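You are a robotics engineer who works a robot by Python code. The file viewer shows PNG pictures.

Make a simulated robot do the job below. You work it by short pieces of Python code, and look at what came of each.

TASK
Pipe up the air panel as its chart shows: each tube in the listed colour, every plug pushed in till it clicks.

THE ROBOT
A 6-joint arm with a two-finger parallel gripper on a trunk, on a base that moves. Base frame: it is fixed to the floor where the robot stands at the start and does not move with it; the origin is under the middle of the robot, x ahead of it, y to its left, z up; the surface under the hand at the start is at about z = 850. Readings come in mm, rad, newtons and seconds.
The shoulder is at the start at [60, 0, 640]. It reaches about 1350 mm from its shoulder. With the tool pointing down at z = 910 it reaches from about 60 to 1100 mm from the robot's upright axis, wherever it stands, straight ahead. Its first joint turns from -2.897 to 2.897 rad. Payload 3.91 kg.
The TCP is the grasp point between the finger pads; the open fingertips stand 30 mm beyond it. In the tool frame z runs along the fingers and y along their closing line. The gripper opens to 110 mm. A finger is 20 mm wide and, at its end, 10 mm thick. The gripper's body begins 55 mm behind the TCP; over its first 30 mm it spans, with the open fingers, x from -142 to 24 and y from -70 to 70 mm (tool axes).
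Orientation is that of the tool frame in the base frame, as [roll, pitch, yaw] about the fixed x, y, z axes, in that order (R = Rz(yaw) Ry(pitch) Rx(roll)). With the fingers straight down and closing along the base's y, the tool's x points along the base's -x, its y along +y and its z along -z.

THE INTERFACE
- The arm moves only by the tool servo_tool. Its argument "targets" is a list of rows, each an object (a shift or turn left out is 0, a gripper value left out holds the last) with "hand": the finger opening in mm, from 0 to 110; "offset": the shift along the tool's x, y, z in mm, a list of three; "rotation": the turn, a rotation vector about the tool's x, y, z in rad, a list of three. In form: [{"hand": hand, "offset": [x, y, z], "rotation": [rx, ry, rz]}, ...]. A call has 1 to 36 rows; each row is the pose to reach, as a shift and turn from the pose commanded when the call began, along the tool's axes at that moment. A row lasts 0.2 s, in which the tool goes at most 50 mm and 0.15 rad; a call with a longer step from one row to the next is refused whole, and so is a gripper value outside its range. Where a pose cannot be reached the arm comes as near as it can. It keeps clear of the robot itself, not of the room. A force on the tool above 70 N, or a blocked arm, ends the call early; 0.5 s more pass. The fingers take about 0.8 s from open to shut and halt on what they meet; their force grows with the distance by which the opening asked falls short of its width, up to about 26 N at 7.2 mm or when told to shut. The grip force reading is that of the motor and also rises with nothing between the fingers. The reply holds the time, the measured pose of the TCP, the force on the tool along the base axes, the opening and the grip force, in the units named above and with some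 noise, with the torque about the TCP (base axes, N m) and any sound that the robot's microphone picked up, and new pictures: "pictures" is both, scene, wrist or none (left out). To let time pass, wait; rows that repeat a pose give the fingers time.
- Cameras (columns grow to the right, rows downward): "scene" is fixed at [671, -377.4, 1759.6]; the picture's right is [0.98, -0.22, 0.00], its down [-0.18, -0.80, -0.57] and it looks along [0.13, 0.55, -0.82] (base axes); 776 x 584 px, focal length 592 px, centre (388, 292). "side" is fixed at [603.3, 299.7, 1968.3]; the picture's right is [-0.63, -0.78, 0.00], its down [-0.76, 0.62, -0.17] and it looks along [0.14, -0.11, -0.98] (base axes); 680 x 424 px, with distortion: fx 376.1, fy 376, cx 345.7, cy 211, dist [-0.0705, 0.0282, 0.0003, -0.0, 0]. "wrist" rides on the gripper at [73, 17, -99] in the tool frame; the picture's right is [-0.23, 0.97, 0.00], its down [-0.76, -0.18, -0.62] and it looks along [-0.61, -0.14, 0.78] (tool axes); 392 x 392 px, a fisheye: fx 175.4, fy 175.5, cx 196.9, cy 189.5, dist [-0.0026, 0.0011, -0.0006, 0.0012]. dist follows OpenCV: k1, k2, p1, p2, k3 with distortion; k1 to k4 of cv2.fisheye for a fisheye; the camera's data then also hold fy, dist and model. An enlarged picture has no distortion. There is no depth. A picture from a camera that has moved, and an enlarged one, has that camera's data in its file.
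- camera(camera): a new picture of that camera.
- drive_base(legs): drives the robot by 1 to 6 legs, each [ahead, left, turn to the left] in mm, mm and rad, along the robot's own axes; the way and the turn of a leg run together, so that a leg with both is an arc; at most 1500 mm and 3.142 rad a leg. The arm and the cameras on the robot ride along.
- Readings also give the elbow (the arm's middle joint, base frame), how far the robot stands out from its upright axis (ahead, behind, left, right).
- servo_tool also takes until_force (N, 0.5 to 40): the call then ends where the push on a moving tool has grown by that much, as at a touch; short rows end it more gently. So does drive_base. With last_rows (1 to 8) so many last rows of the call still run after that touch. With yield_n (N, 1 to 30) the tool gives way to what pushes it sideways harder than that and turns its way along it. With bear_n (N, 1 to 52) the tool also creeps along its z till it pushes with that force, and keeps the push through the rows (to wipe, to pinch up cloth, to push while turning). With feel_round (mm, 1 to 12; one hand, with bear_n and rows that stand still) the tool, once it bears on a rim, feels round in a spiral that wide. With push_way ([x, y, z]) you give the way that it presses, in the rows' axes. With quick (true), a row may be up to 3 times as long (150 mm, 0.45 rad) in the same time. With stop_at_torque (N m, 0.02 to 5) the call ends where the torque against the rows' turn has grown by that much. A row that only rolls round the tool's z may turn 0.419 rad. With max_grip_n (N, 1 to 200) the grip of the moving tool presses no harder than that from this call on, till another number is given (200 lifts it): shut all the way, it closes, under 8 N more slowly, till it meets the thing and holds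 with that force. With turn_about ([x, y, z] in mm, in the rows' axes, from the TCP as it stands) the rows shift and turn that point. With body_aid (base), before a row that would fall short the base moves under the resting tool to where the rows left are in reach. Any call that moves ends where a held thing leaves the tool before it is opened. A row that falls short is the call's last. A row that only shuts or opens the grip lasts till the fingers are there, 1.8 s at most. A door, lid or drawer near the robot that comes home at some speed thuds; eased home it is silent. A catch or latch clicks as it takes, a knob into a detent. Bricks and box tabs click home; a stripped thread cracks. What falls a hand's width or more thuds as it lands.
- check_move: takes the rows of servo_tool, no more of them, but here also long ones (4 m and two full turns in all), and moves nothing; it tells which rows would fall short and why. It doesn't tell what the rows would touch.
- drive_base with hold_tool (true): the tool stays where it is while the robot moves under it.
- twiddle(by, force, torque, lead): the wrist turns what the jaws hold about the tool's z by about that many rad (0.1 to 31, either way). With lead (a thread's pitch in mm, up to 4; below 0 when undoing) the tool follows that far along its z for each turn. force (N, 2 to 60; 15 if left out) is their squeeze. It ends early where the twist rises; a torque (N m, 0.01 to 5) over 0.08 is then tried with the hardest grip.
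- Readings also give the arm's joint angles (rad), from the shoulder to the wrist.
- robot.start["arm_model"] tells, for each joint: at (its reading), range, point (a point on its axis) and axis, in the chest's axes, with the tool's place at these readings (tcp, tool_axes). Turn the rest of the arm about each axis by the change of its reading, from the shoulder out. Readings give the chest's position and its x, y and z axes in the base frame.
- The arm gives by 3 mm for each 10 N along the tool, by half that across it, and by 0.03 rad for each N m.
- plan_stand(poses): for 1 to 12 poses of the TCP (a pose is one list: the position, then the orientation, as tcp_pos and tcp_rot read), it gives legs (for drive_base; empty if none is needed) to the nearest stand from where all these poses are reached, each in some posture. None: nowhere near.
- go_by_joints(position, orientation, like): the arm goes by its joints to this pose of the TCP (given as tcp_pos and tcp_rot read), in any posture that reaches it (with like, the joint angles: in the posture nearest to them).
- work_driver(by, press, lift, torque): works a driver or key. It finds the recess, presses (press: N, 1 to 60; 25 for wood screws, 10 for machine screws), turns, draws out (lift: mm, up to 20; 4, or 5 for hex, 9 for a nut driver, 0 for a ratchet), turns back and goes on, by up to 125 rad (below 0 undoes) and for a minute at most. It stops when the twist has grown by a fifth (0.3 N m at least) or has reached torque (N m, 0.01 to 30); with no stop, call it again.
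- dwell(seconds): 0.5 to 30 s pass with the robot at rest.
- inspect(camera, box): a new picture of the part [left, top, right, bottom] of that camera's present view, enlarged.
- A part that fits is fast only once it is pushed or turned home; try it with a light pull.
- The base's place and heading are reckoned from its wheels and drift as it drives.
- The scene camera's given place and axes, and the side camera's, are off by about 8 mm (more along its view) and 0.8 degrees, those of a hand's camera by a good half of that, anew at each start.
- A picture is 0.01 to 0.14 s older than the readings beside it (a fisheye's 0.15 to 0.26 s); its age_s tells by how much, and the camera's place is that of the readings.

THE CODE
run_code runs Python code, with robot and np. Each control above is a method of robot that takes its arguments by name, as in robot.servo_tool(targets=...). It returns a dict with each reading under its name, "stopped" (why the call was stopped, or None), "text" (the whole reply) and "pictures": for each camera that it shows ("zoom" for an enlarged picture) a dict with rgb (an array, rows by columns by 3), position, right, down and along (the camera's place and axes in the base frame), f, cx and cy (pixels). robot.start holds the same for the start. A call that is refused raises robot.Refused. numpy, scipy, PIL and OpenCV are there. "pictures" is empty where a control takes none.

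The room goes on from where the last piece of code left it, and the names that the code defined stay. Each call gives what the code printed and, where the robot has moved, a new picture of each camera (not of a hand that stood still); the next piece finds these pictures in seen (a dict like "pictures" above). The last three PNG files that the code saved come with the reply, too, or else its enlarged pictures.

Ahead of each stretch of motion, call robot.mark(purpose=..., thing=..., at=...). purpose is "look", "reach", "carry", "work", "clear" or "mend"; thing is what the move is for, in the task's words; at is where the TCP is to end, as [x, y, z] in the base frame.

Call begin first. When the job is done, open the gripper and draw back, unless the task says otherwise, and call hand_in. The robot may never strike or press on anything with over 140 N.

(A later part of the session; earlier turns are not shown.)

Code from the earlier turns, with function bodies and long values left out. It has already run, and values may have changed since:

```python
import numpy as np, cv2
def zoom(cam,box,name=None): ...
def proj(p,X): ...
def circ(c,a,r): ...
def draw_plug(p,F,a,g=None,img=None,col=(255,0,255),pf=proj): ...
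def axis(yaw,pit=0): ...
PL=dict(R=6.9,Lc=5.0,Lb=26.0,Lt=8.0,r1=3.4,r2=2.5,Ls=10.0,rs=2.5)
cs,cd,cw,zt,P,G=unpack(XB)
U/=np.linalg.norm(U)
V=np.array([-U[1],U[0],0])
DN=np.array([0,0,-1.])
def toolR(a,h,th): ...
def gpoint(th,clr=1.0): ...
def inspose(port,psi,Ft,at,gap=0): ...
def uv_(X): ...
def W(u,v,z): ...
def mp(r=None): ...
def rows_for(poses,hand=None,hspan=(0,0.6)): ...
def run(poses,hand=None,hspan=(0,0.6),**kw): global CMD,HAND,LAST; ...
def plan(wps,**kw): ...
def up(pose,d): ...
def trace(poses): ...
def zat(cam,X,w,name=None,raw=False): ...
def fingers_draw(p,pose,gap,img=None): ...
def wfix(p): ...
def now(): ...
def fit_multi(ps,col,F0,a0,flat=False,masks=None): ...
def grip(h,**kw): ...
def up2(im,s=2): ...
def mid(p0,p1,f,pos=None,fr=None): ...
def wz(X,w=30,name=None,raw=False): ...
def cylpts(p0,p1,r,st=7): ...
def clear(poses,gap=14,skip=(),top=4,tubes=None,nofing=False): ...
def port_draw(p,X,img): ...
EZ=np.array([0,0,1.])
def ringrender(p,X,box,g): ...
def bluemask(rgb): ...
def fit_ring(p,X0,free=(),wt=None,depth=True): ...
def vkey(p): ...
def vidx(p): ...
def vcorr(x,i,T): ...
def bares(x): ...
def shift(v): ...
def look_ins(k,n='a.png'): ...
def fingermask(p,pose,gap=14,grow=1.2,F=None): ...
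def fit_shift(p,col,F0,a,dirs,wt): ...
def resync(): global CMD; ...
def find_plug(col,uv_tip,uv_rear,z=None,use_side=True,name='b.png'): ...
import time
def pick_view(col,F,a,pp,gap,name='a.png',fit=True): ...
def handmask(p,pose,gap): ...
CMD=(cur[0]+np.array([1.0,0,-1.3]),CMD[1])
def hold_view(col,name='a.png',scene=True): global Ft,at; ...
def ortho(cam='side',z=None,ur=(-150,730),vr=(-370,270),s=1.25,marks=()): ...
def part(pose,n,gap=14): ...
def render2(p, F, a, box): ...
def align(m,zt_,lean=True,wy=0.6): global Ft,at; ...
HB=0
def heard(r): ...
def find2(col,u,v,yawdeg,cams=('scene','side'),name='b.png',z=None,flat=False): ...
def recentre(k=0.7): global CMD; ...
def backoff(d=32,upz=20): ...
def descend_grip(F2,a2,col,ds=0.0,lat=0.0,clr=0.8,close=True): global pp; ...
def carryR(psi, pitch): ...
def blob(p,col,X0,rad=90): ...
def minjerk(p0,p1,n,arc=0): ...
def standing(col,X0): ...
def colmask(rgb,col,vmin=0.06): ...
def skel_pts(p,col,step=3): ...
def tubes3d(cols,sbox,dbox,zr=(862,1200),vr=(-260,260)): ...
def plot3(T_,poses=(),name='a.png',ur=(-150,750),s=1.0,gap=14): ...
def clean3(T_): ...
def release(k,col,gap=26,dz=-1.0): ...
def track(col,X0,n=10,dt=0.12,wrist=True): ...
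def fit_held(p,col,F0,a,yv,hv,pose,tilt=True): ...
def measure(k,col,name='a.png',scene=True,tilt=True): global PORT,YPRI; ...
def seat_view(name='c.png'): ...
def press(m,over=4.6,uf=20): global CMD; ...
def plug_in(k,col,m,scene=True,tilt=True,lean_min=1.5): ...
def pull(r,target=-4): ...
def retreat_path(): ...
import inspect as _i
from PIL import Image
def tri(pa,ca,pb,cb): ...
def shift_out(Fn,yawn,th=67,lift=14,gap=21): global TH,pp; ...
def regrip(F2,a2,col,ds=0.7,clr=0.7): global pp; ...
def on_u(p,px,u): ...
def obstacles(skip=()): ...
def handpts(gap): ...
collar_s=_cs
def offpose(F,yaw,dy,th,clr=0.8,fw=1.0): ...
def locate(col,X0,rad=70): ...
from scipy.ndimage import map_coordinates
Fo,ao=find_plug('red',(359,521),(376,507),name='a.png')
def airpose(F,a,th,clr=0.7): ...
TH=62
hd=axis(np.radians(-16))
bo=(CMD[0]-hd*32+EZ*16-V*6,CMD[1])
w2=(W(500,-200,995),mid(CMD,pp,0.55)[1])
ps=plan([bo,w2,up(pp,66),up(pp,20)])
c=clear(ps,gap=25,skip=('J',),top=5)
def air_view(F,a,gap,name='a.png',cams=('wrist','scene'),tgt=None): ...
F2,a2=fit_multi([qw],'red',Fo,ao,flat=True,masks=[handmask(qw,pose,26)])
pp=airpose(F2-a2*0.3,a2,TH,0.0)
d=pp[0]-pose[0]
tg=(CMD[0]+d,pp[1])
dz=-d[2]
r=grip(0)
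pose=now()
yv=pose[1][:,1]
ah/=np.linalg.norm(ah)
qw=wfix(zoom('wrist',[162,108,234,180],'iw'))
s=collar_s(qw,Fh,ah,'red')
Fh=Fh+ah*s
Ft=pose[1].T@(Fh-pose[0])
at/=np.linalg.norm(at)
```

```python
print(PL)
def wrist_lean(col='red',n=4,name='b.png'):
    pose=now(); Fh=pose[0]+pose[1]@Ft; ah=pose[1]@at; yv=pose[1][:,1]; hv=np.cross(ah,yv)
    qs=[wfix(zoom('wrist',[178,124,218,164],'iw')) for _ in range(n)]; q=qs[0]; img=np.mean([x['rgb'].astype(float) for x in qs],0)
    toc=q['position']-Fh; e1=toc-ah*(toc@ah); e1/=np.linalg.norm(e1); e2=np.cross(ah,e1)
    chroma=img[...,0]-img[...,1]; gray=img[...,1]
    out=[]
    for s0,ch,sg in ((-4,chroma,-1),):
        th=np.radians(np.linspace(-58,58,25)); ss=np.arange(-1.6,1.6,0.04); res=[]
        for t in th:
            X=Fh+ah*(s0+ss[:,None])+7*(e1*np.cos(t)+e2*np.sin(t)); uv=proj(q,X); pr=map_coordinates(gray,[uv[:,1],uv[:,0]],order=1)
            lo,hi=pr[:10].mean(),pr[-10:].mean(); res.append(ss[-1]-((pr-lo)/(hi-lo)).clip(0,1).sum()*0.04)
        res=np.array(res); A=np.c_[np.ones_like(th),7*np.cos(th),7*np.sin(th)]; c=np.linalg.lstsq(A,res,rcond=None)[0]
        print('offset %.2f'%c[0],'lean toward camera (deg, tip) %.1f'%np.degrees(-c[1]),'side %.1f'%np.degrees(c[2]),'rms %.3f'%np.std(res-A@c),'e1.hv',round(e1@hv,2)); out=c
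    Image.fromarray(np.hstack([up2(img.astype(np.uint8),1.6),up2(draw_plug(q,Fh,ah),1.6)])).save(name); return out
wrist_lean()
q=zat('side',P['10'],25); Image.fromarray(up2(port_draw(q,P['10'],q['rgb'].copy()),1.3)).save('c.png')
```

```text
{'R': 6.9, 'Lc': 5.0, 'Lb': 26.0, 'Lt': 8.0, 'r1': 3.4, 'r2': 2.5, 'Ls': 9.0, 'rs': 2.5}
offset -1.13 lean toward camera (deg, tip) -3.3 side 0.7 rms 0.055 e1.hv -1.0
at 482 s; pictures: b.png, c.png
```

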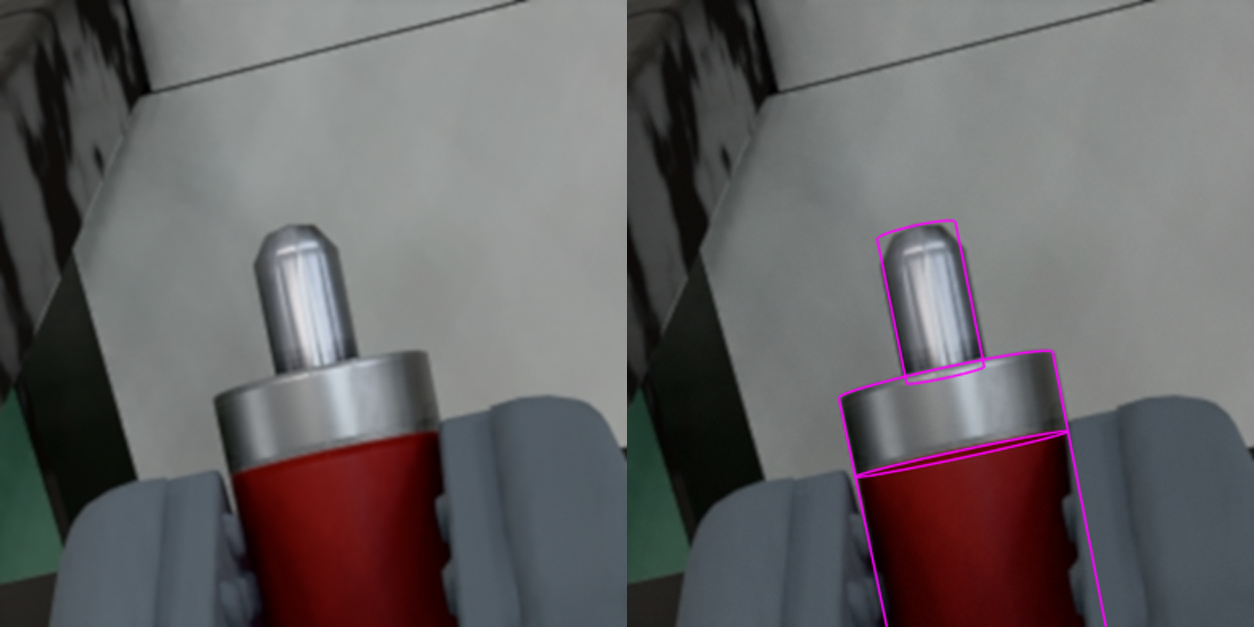

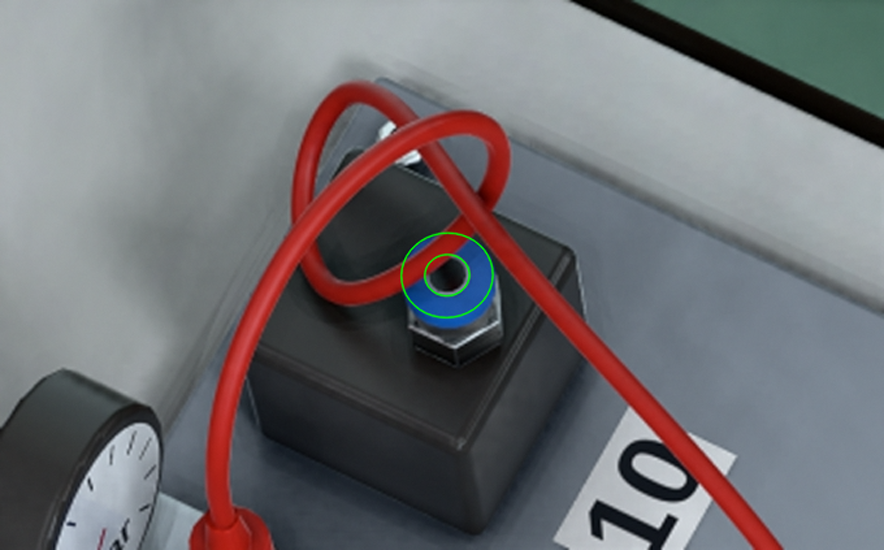

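```python
def wrist_lean(n=6):
    pose=now(); Fh=pose[0]+pose[1]@Ft; ah=pose[1]@at; yv=pose[1][:,1]; hv=np.cross(ah,yv)
    qs=[wfix(zoom('wrist',[178,124,218,164],'iw')) for _ in range(n)]; q=qs[0]; img=np.mean([x['rgb'].astype(float) for x in qs],0)
    toc=q['position']-Fh; e1=toc-ah*(toc@ah); e1/=np.linalg.norm(e1); e2=np.cross(ah,e1)
    lin=(img/255)**2.2
    for nm,ch in (('green',lin[...,1]),('sat',(img[...,0]-img[...,1])/img[...,0].clip(1))):
        th=np.radians(np.linspace(-55,55,25)); ss=np.arange(-1.3,1.3,0.04); res=[]
        for t in th:
            X=Fh+ah*(-5+ss[:,None])+6.9*(e1*np.cos(t)+e2*np.sin(t)); uv=proj(q,X); pr=map_coordinates(ch,[uv[:,1],uv[:,0]],order=1)
            lo,hi=pr[:8].mean(),pr[-8:].mean(); res.append(ss[-1]-((pr-lo)/(hi-lo)).clip(0,1).sum()*0.04)
        res=np.array(res); A=np.c_[np.ones_like(th),6.9*np.cos(th),6.9*np.sin(th)]; c=np.linalg.lstsq(A,res,rcond=None)[0]
        print(nm,'offset %.2f'%c[0],'tip leans toward camera %.1f deg'%np.degrees(-c[1]),'side %.1f'%np.degrees(c[2]),'rms %.3f'%np.std(res-A@c))
wrist_lean()
Tr,ps_,pd_=tubes3d(['red'],[575,275,650,365],[282,55,330,105],zr=(890,1010),vr=(20,200))
Q=np.array([uv_(x) for x in Tr['red']]); im=np.full((560,1300,3),255,np.uint8); s=4
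for k,(i,j,o,ii,jj) in enumerate(((0,1,0,560,60),(1,2,650,60,880))):
    f=lambda q:(int(o+(q[i]-ii)*s*1.2),int(550-(q[j]-jj)*s*1.1))
    for q in Q: cv2.circle(im,f(q),1,(int(np.clip((q[2]-890)*2.2,0,255)),0,int(np.clip(255-(q[2]-890)*2.2,0,255))),-1)
    p=uv_(P['10']); cv2.circle(im,f(p),int(8*s*1.15) if k==0 else 4,(0,160,0),1)
    for a_ in range(ii,ii+130,20): cv2.putText(im,str(a_),(int(o+(a_-ii)*s*1.2),555),0,0.4,(0,0,0),1)
    for b_ in range(jj,jj+130,20): cv2.putText(im,str(b_),(o,int(550-(b_-jj)*s*1.1)),0,0.4,(0,0,0),1)
Image.fromarray(im).save('a.png'); Image.fromarray(ps_['rgb']).save('b.png')
```

```text
green offset -0.08 tip leans toward camera -3.4 deg side 0.5 rms 0.084
sat offset -0.07 tip leans toward camera -1.4 deg side 0.1 rms 0.014
at 482 s; pictures: a.png, b.png
```

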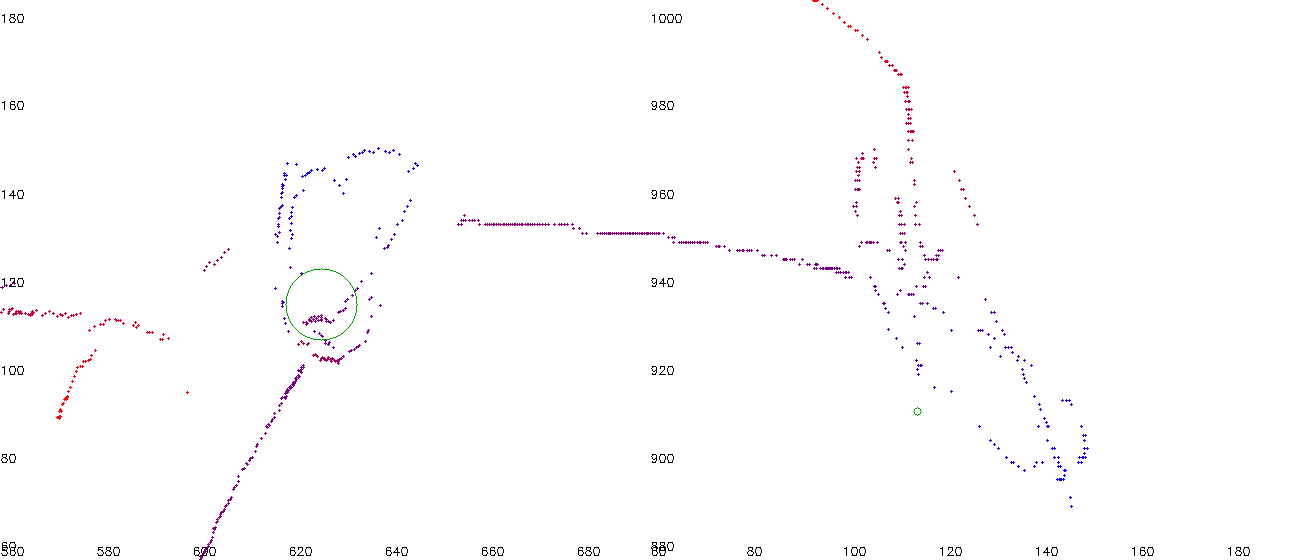

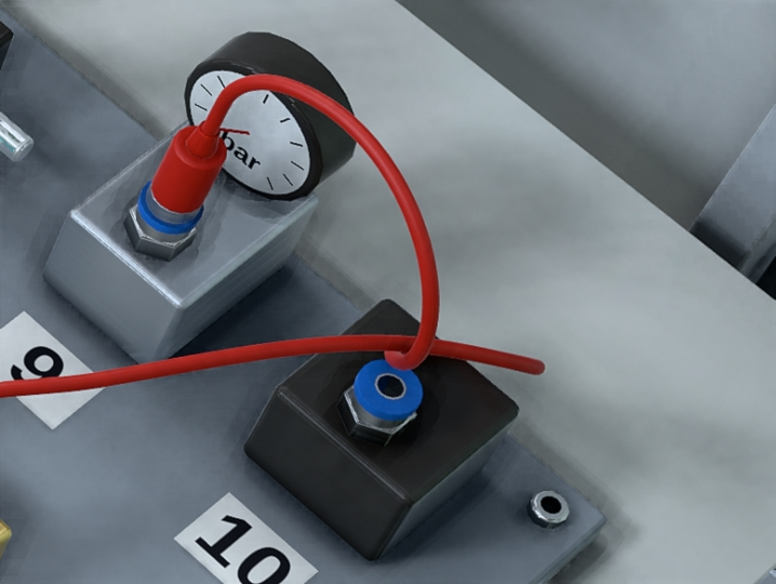

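```python
t_=np.radians(60.9); at=np.array([np.sin(t_),0,np.cos(t_)])
PSI=20
hov=inspose(P['10'],PSI,Ft,at,gap=14)
side=(hov[0]+U*30-V*4,hov[1]); pre=(side[0]+EZ*70-V*14,hov[1])
print('hov',clear([hov,inspose(P['10'],PSI,Ft,at,gap=-2)],skip=('10',),gap=22,top=4))
print('side',clear([side,pre],skip=(),top=5))
w1=(CMD[0]+EZ*42+V*12,CMD[1])
w2=(W(600,-235,1015),carryR(23,52))
w3=(W(635,-60,1095),carryR(21,80))
ps=plan([w1,w2,w3,pre]); Q=trace(ps); print(Q[:,4].round(2)); c=clear(ps,top=5); print(c)
print([int(np.linalg.norm(p+R@(Ft-at*26)-P['J']-[0,0,30])) for p,R in ps])
Q=trace(ps+[side,hov,inspose(P['10'],PSI,Ft,at,gap=-3)]); print(Q[-4:].round(2))
print(robot.check_move(targets=rows_for(ps+[side,hov,inspose(P['10'],PSI,Ft,at,gap=-4)],None,(0,0.6)))['text'][:400])
```

```text
hov [('fing', 'blk10', 16.2, 1), ('body', 'portK', 16.7, 1), ('cam', 'portK', 23.2, 0), ('cam', 'blkK', 26.0, 1)]
side [('ball', 'rack', 8.3, 0), ('body', 'rack', 15.7, 1), ('fing', 'port10', 18.6, 0), ('wrist', 'rack', 27.5, 0), ('body', 'portK', 32.0, 0)]
n 15 qmin [ 0.09  0.15  1.13 -0.08  0.59 -0.87] qmax [ 0.19  0.54  1.73  0.74  1.4  -0.59] max step [0.02 0.06 0.06 0.08 0.08 0.04]
[1.37 1.4  1.36 1.29 1.21 1.14 1.07 1.   0.93 0.85 0.78 0.71 0.65 0.61 0.59]
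[('fing', 'table', 9.3, 0), ('body', 'rack', 15.7, 14), ('ball', 'rack', 16.4, 14), ('wrist', 'rack', 30.0, 14), ('orange', 'rack', 56.4, 14)]
[360, 346, 317, 288, 262, 239, 215, 198, 190, 193, 190, 180, 180, 186, 190]
n 18 qmin [ 0.06  0.15  1.13 -0.08  0.46 -1.03] qmax [ 0.19  0.57  1.73  0.88  1.4  -0.59] max step [0.03 0.06 0.07 0.12 0.08 0.14]
[[ 0.09  0.54  1.13  0.74  0.59 -0.87]
 [ 0.09  0.57  1.2   0.85  0.51 -1.01]
 [ 0.06  0.55  1.23  0.84  0.48 -0.99]
 [ 0.06  0.55  1.26  0.88  0.46 -1.03]]
every row is in reach
at 482 s; pictures: scene, wrist, side
```

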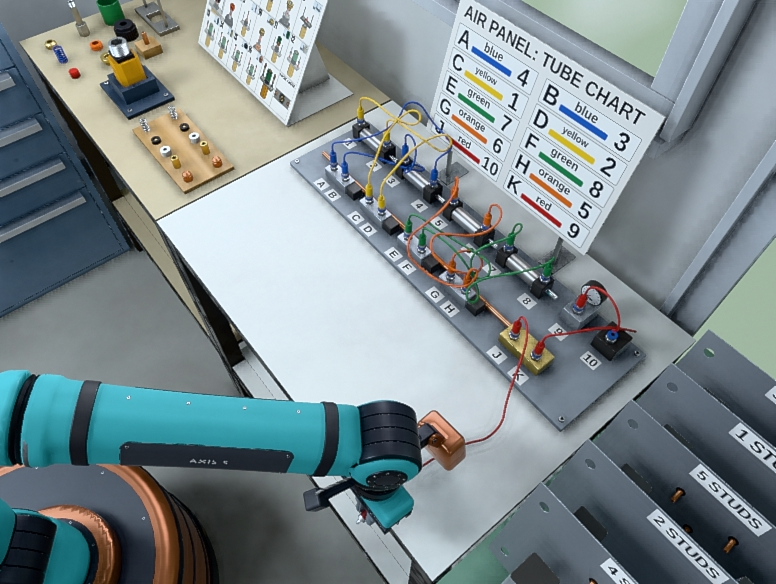

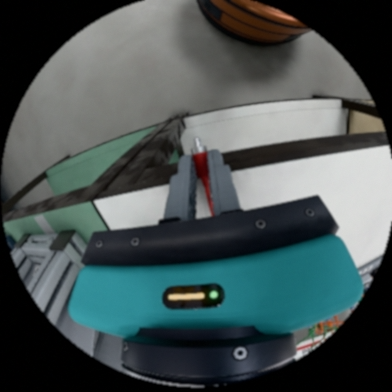

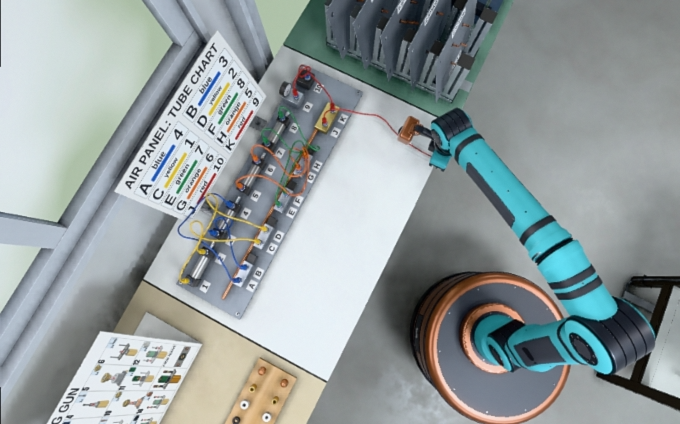

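```python
PSI=17
hov=inspose(P['10'],PSI,Ft,at,gap=14)
side=(hov[0]+U*28-V*5,hov[1]); pre=(side[0]+EZ*70-V*14,hov[1])
print('hov',clear([hov,inspose(P['10'],PSI,Ft,at,gap=-2)],skip=('10',),gap=22,top=4))
print('side',clear([side,pre],skip=(),top=5))
w2=(W(600,-235,1015),carryR(21,52)); w3=(W(628,-60,1095),carryR(18,80))
ps=plan([w1,w2,w3,pre]); Q=trace(ps); c=clear(ps,top=5); print(c); assert min(x[2] for x in c)>8
robot.mark(purpose='carry',thing='red tube plug to port 10',at=[float(v) for v in hov[0]])
r=run(ps); time.sleep(0.4)
Image.fromarray(zat('scene',W(610,70,960),110)['rgb']).save('b.png')
Image.fromarray(up2(zat('side',W(620,60,970),110)['rgb'],1.4)).save('c.png')
```

```text
hov [('fing', 'blk10', 16.2, 1), ('body', 'portK', 17.5, 1), ('cam', 'portK', 19.1, 0), ('cam', 'blkK', 24.6, 1)]
side [('fing', 'port10', 18.3, 0), ('ball', 'rack', 21.0, 0), ('body', 'rack', 21.2, 0), ('body', 'portK', 31.0, 0), ('fing', 'blk10', 32.2, 0)]
n 15 qmin [ 0.08  0.15  1.15 -0.08  0.54 -0.79] qmax [ 0.19  0.52  1.73  0.67  1.4  -0.58] max step [0.01 0.06 0.06 0.08 0.08 0.04]
[('fing', 'table', 9.3, 0), ('body', 'rack', 21.2, 14), ('ball', 'rack', 28.0, 14), ('wrist', 'rack', 40.4, 14), ('orange', 'rack', 58.3, 14)]
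t 486.0 pos [1115.6  -20.6 1023. ] err [ 1.32 -0.31 -0.07] rot err(mrad) [3.1 0.8 2.6] F [-0.2, 0.6, -0.3] gap 12.3 26.2 q [ 0.08  0.52  1.15  0.68  0.55 -0.8 ] stop None
    ["joints allow a turn about the tool's z of: [3.665, -2.094]"]
at 486 s; pictures: scene, wrist, side, b.png, c.png
```

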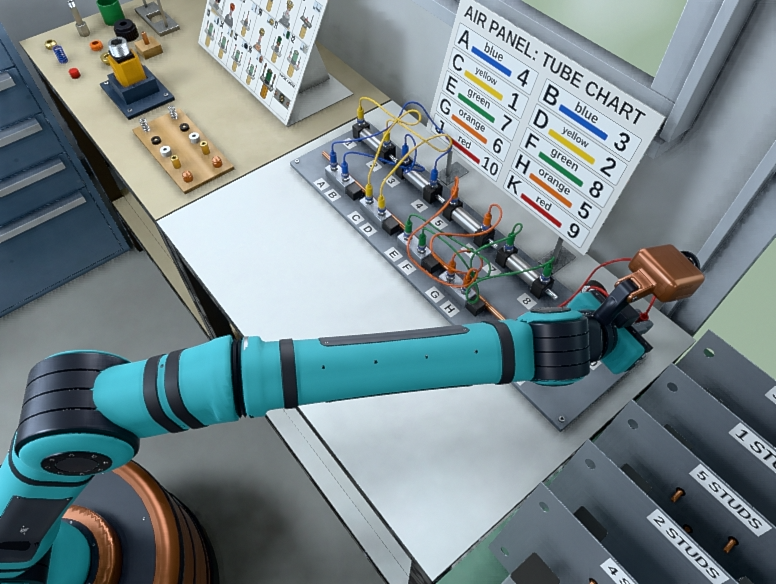

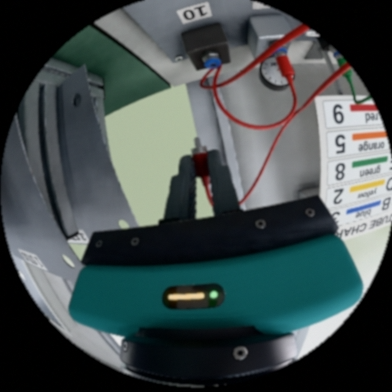

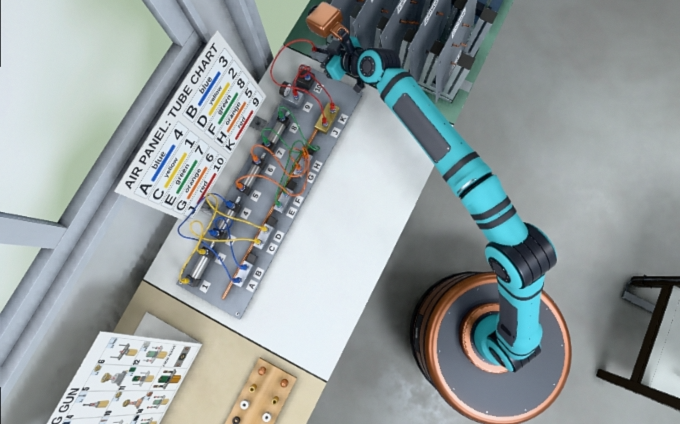

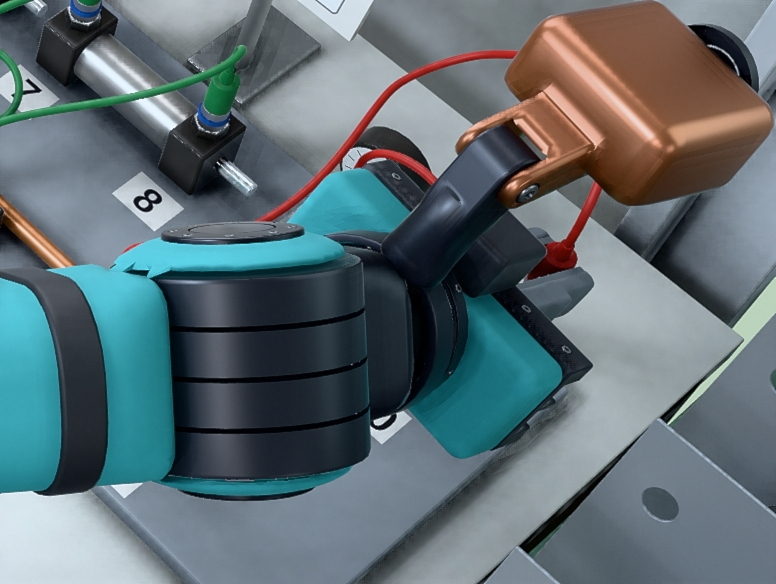

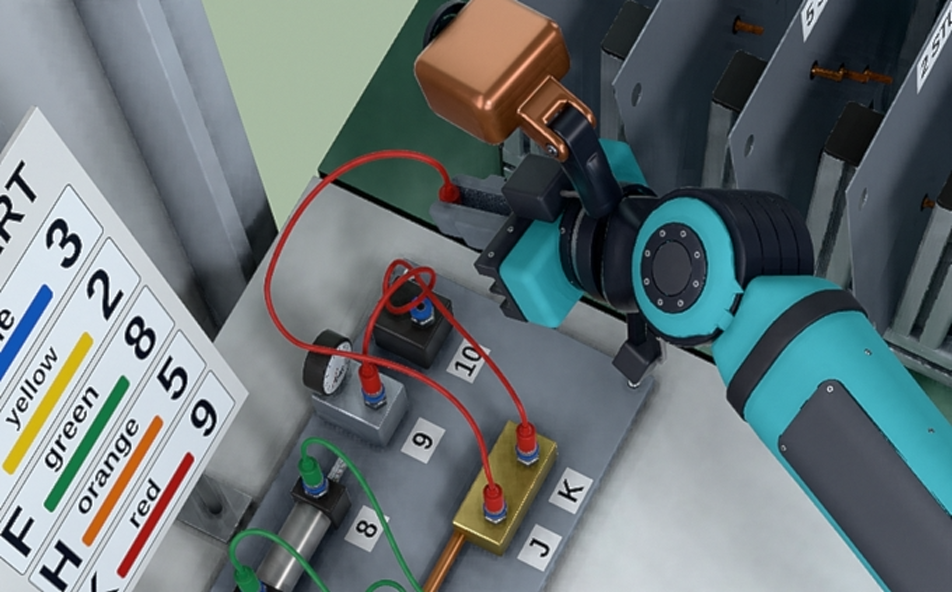

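```python
recentre()
ps=plan([(side[0]+EZ*18-V*3,side[1]),side],vmax=28); r=run(ps); time.sleep(0.3)
pose=now(); Fh=pose[0]+pose[1]@Ft; ah=pose[1]@at
qw=wfix(zoom('wrist',[175,100,265,190],'iw'))
Xr,_=fit_ring(qw,P['10'],depth=False); print('collar-port model',uv_(Fh)-uv_(P['10']),'wrist',uv_(Fh)-uv_(Xr))
Image.fromarray(up2(port_draw(qw,Xr,draw_plug(qw,Fh,ah)),2.2)).save('a.png')
q=zat('side',P['10']+U*14+EZ*22,45); Image.fromarray(up2(port_draw(q,P['10'],draw_plug(q,Fh,ah)),1.5)).save('c.png')
q=zat('scene',P['10']+U*14+EZ*22,45); Image.fromarray(port_draw(q,P['10'],draw_plug(q,Fh,ah))).save('b.png')
```

```text
t 487.7 pos [1128.6  -14.   952.7] err [ 1.56  0.53 -0.37] rot err(mrad) [3.8 0.  2.5] F [0.3, 0.7, -0.4] gap 12.3 25.9 q [ 0.07  0.55  1.23  0.8   0.46 -0.93] stop None
    ["joints allow a turn about the tool's z of: [3.84, -2.094]"]
collar-port model [28.39 -4.41 15.51] wrist [28.23 -4.32 15.94]
at 488 s; pictures: scene, wrist, side, a.png, c.png, b.png
```

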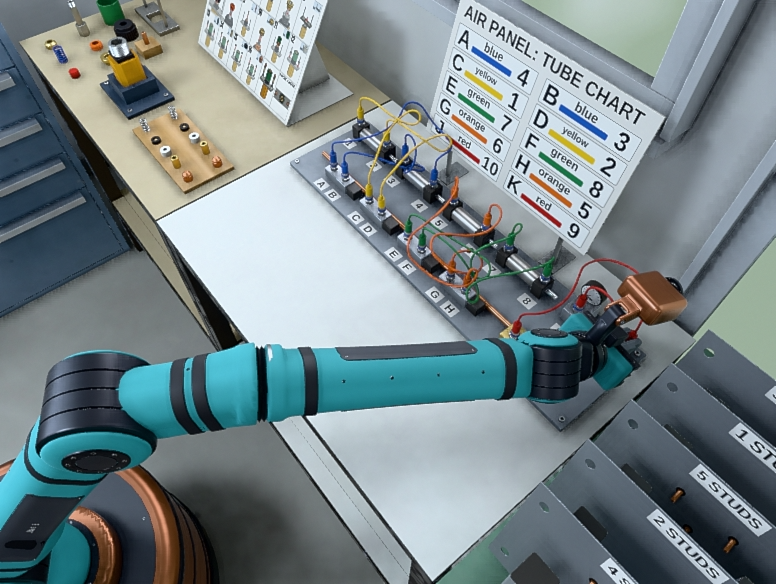

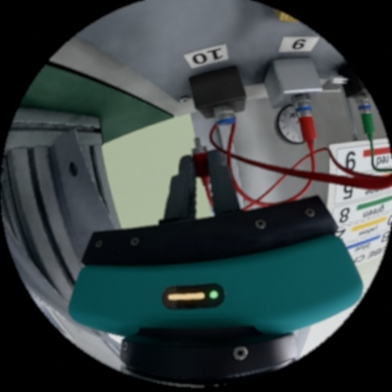

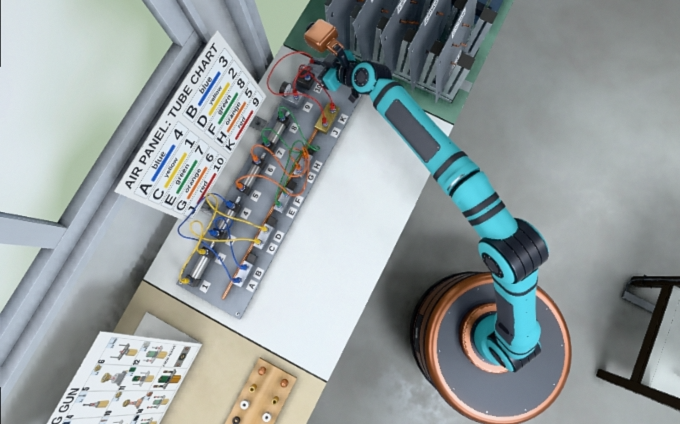

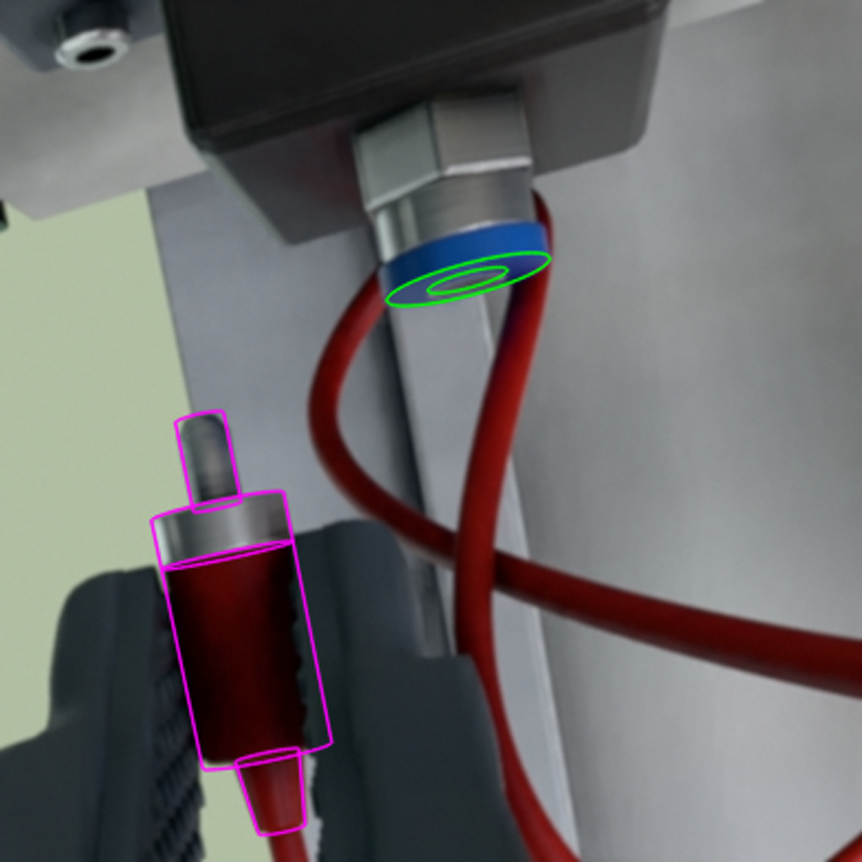

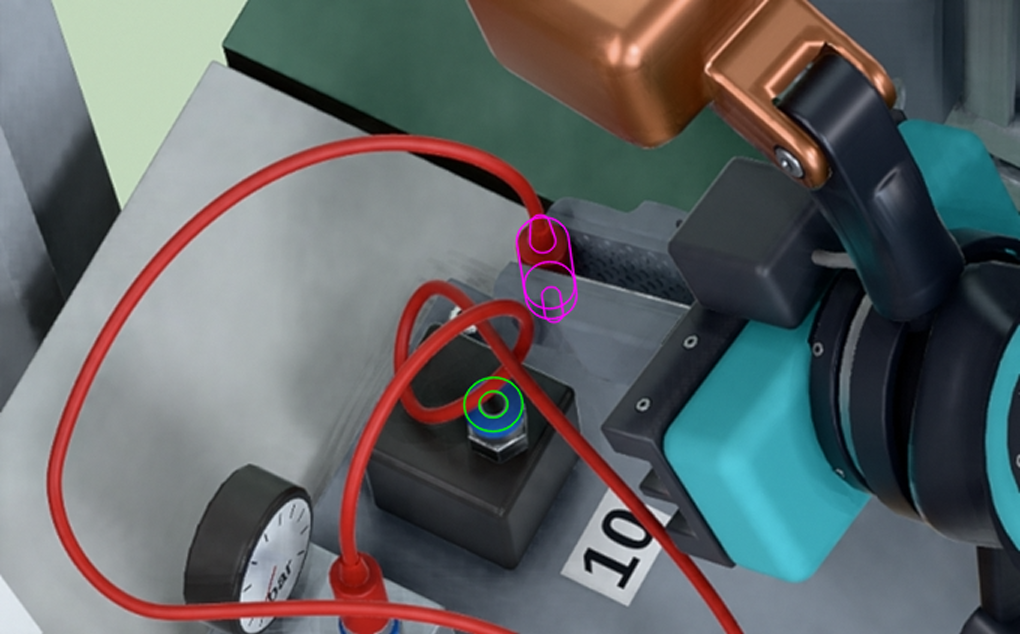

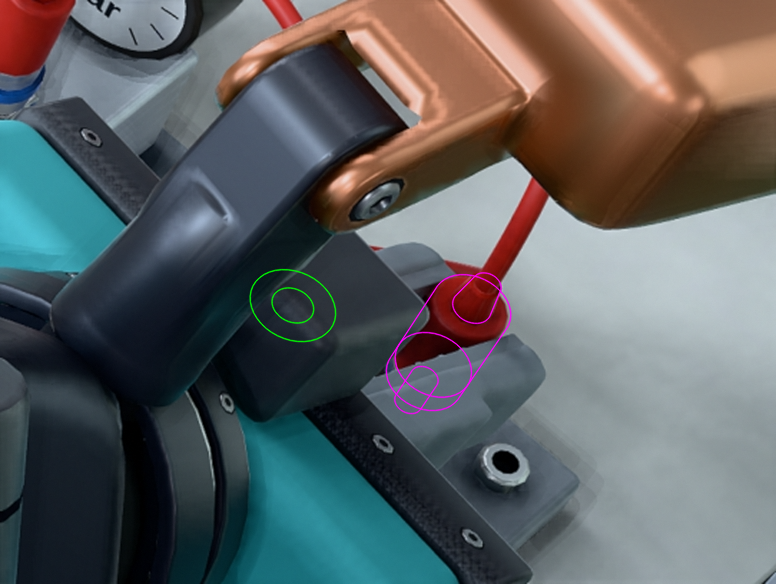

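```python
tg=(CMD[0]-U*28.25+V*4.35-EZ*2.4,CMD[1])
r=run([(CMD[0]+(tg[0]-CMD[0])*f-EZ*g,CMD[1]) for f,g in ((0.12,1.2),(0.36,1.4),(0.62,0.9),(0.86,0.3),(1,0))]); time.sleep(0.4)
def measure10(name='a.png'):
    global PORT,YPRI
    k='10'; PORT=P[k]
    pose=now(); Fh=pose[0]+pose[1]@Ft; ah=pose[1]@at; yv=pose[1][:,1]; hv=np.cross(ah,yv)
    qw=wfix(zoom('wrist',[162,108,234,180],'iw'))
    s=collar_s(qw,Fh,ah,'red',rng=2.0); Fh=Fh+ah*s
    wt=np.ones((392,392),np.float32)
    cv2.fillConvexPoly(wt,cv2.convexHull(proj(qw,np.vstack([circ(Fh-ah*30,ah,25),circ(Fh-ah*2,ah,9)])).astype(np.int32)),0)
    Xr,_=fit_ring(qw,P[k],depth=False,wt=wt); dw=Fh-Xr
    print('slip %.1f model y,h,z'%s,np.array([(Fh-P[k])@yv,(Fh-P[k])@hv,(Fh-P[k])[2]]),' wrist y,z',np.array([dw@yv,dw[2]]))
    F1=Fh+np.array([0,0,P[k][2]+dw[2]-Fh[2]]); YPRI=dw@yv-0.2-(F1-P[k])@yv; ims=[up2(port_draw(qw,Xr,draw_plug(qw,Fh,ah)),584/392)[:584]]; res={}
    for cam in ('side','scene'):
        q=zat(cam,P[k]+[0,0,dw[2]*0.5+14],25)
        F2,b=fit_held(q,'red',F1,ah,yv,hv,(pose[0]+F1-Fh,pose[1]),False); res[cam]=np.array([(F2-P[k])@yv,(F2-P[k])@hv]); print(cam,'y,h',res[cam])
        im=port_draw(q,P[k],draw_plug(q,F2,b)); im=up2(im,584/im.shape[0])[:584]; c=im.shape[1]//2; ims.append(im[:,c-210:c+210])
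    Image.fromarray(np.hstack(ims)).save(name)
    return dict(y=dw@yv,z=dw[2],ds=None,yv=yv,hv=hv,hm=(Fh-P[k])@hv,b=ah,ah=ah,Fh=Fh,pose=pose,s=s,res=res)
m=measure10()
```

```text
t 489.4 pos [1118.1   13.1  950.1] err [-1.29  0.09 -0.57] rot err(mrad) [ 2.9 -0.3  1.8] F [0.8, -0.1, -0.1] gap 12.3 26.4 q [ 0.04  0.53  1.26  0.79  0.43 -0.91] stop None
    ["joints allow a turn about the tool's z of: [3.84, -2.094]"]
slip -0.2 model y,h,z [ 0.86 -1.32 10.85]  wrist y,z [-0.22 12.37]
side y,h [ 0.07 -0.37]
scene y,h [0.82 9.02]
at 489 s; pictures: scene, wrist, side, a.png
```

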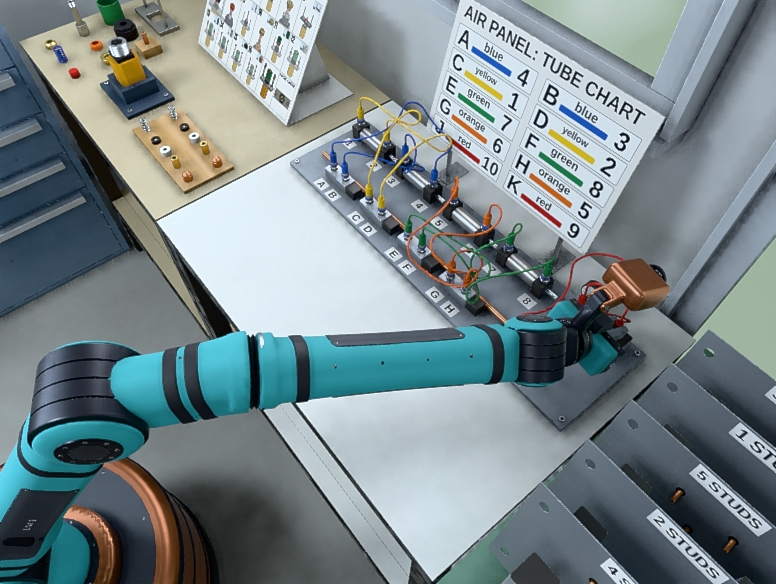

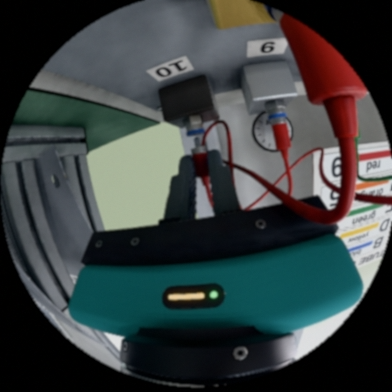

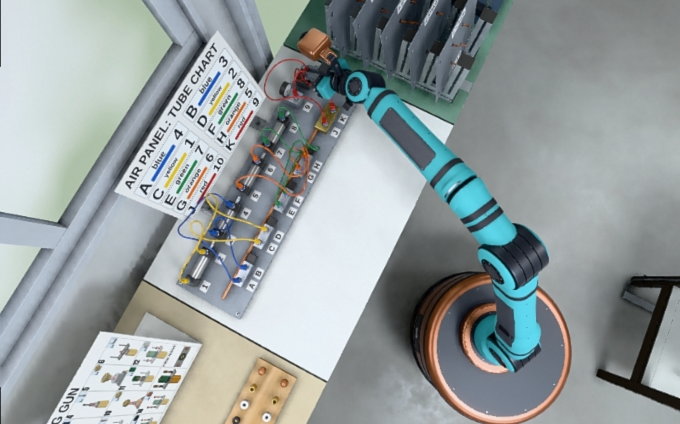

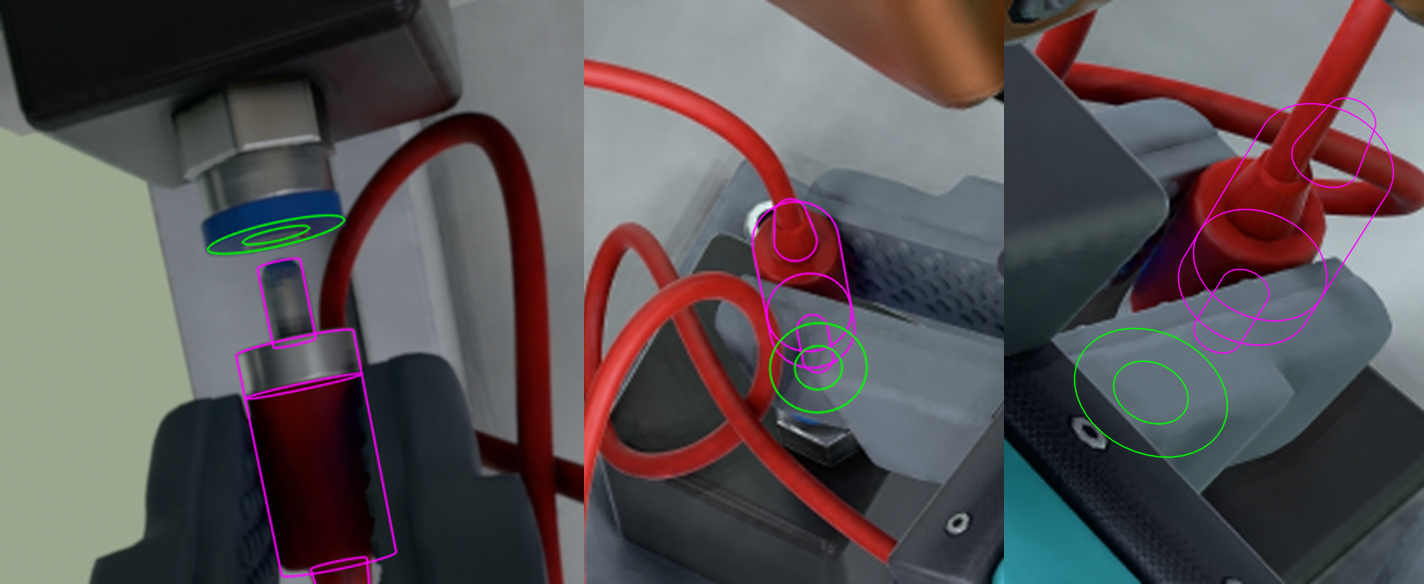

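```python
F1=P['10']+m['yv']*0.0+m['hv']*(-0.4)+EZ*m['z']
ims=[]
for cam in ('side','scene'):
    q=zat(cam,F1+EZ*24,16); im=np.ascontiguousarray(q['rgb'].copy())
    for s_,rad in ((26,6.9),(26,3.4),(34,2.5)): cv2.polylines(im,[(proj(q,circ(F1-m['ah']*s_,m['ah'],rad))*16).astype(np.int32)],True,(0,255,255),1,cv2.LINE_AA,4)
    for d,c in ((m['hv']*2,(255,255,0)),(m['yv']*2,(0,255,0))):
        a_,b_=proj(q,F1+EZ*26),proj(q,F1+EZ*26+d); cv2.line(im,tuple(a_.astype(int)),tuple(b_.astype(int)),c,1)
    ims.append(up2(im,584/im.shape[0])[:584]); c=ims[-1].shape[1]//2; ims[-1]=ims[-1][:,c-290:c+290]
Image.fromarray(np.hstack(ims)).save('a.png'); print(HB)
```

```text
0
at 489 s; pictures: a.png
```

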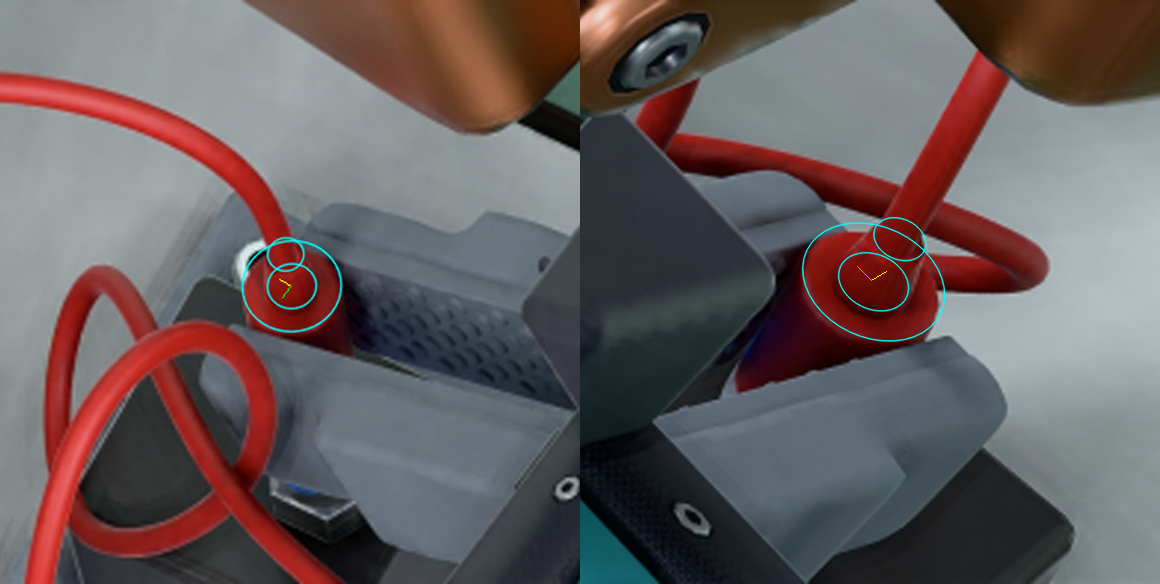

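```python
m['ds']=np.array([0.0,-0.7])
robot.mark(purpose='work',thing='red plug into port 10',at=[float(v) for v in CMD[0]-[0,0,12]])
r=press(m)
if any('snap' in h or 'click' in h for h in heard(r)): r=pull(r); seat_view()
else: print('NO CLICK'); seat_view()
```

```text
t 491.6 pos [1120.1   13.2  938.5] err [ 0.11 -0.23  4.8 ] rot err(mrad) [ 3.8 -8.3 -0.8] F [0.5, -2.0, 9.6] gap 12.3 26.2 q [ 0.04  0.53  1.28  0.84  0.41 -0.96] stop None
    ["joints allow a turn about the tool's z of: [3.84, -2.094]", 'heard: snap']
torque [0.04, -0.27, -0.06]
t 492.4 pos [1120.5   13.3  938.9] err [ 0.51 -0.13 -3.19] rot err(mrad) [-0.   6.2 -1. ] F [-1.8, -1.9, -4.5] gap 12.3 25.9 q [ 0.04  0.53  1.27  0.8   0.42 -0.92] stop None
    ["joints allow a turn about the tool's z of: [3.84, -2.094]"]
pull: rose -0.8 for 8.4 commanded
at 492 s; pictures: scene, wrist, side, c.png
```

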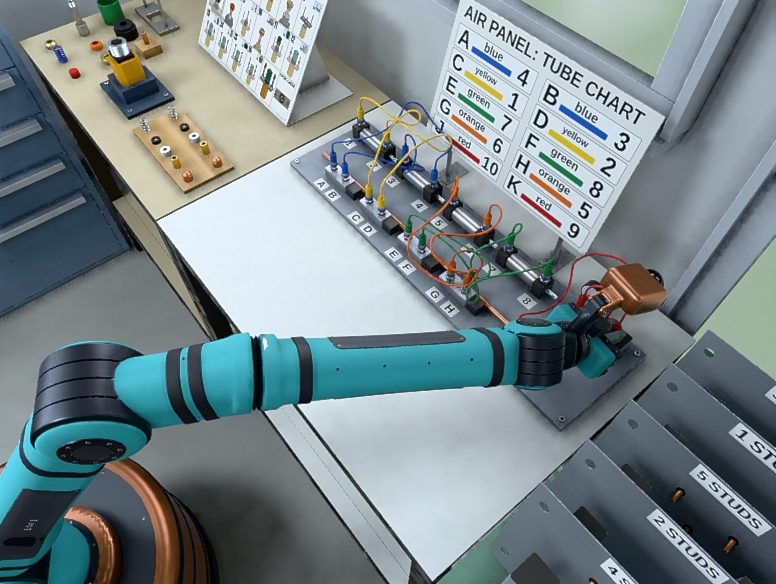

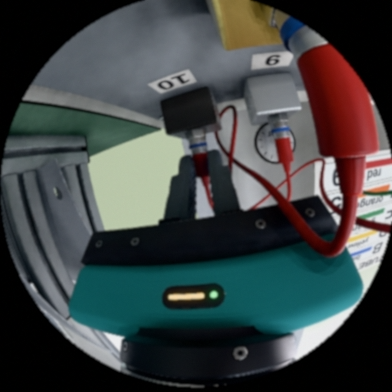

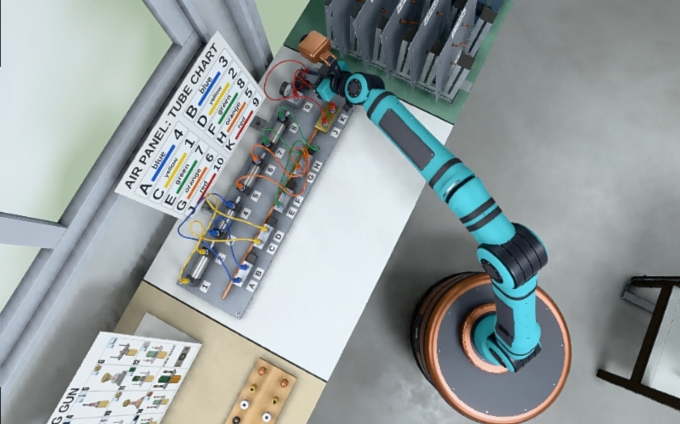

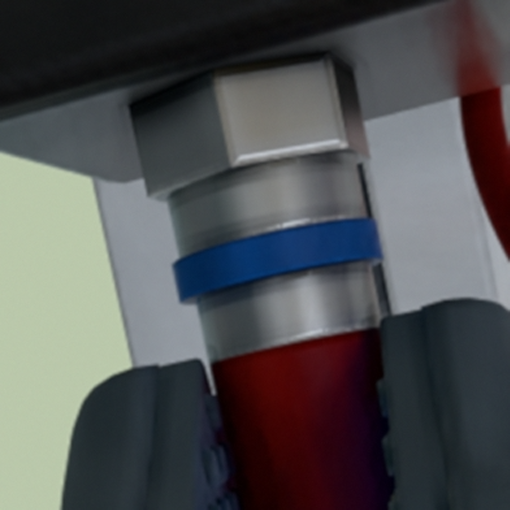

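```python
release('10','red',gap=23)
zt_=CMD[1][:,2]
b1=(CMD[0]-zt_*42+U*6+EZ*4,CMD[1]); b2=(CMD[0]-zt_*110+U*14+EZ*50,CMD[1])
park=(W(520,-330,1080),carryR(8,35))
ps=plan([b1,b2,mid(CMD,park,0.5,pos=W(590,-150,1075),fr=0.4),park]); Q=trace(ps); c=clear(ps,gap=24,skip=('10',),top=5); print(c); assert min(x[2] for x in c)>8
robot.mark(purpose='clear',thing='air panel',at=[float(v) for v in park[0]])
r=run(ps,hand=60,hspan=(0.45,0.9)); time.sleep(1.0)
Image.fromarray(up2(zoom('scene',[300,80,480,230])['rgb'],1.7)).save('a.png')
Image.fromarray(up2(zoom('scene',[385,170,575,325])['rgb'],1.7)).save('b.png')
Image.fromarray(up2(zoom('scene',[485,240,665,385])['rgb'],1.7)).save('c.png')
```

```text
t 494.1 pos [1120.    13.6  940.7] err [ 0.01  0.17 -0.39] rot err(mrad) [-2.8  3.2  1.8] F [0.0, 0.0, 0.3] gap 23.3 0.0 q [ 0.04  0.53  1.27  0.79  0.42 -0.92] stop None
    ["joints allow a turn about the tool's z of: [3.84, -2.094]"]
n 14 qmin [ 0.05  0.04  1.28  0.03  0.42 -0.95] qmax [ 0.12  0.52  1.52  0.81  1.48 -0.25] max step [0.02 0.05 0.03 0.14 0.12 0.13]
[('body', 'portK', 22.4, 0), ('fing', 'blk10', 28.1, 0), ('cam', 'portK', 30.3, 0), ('body', 'portJ', 37.1, 0), ('fing', 'portK', 38.9, 0)]
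t 497.4 pos [ 691.7  -65.7 1078.9] err [-1.31  0.06 -1.1 ] rot err(mrad) [-2.4 -1.4 -0.3] F [0.1, 0.9, -0.6] gap 60.1 0.1 q [ 0.11  0.03  1.52  0.02  1.48 -0.25] stop None
    ["joints allow a turn about the tool's z of: [3.142, -2.618]"]
at 497 s; pictures: scene, wrist, side, a.png, b.png, c.png
```

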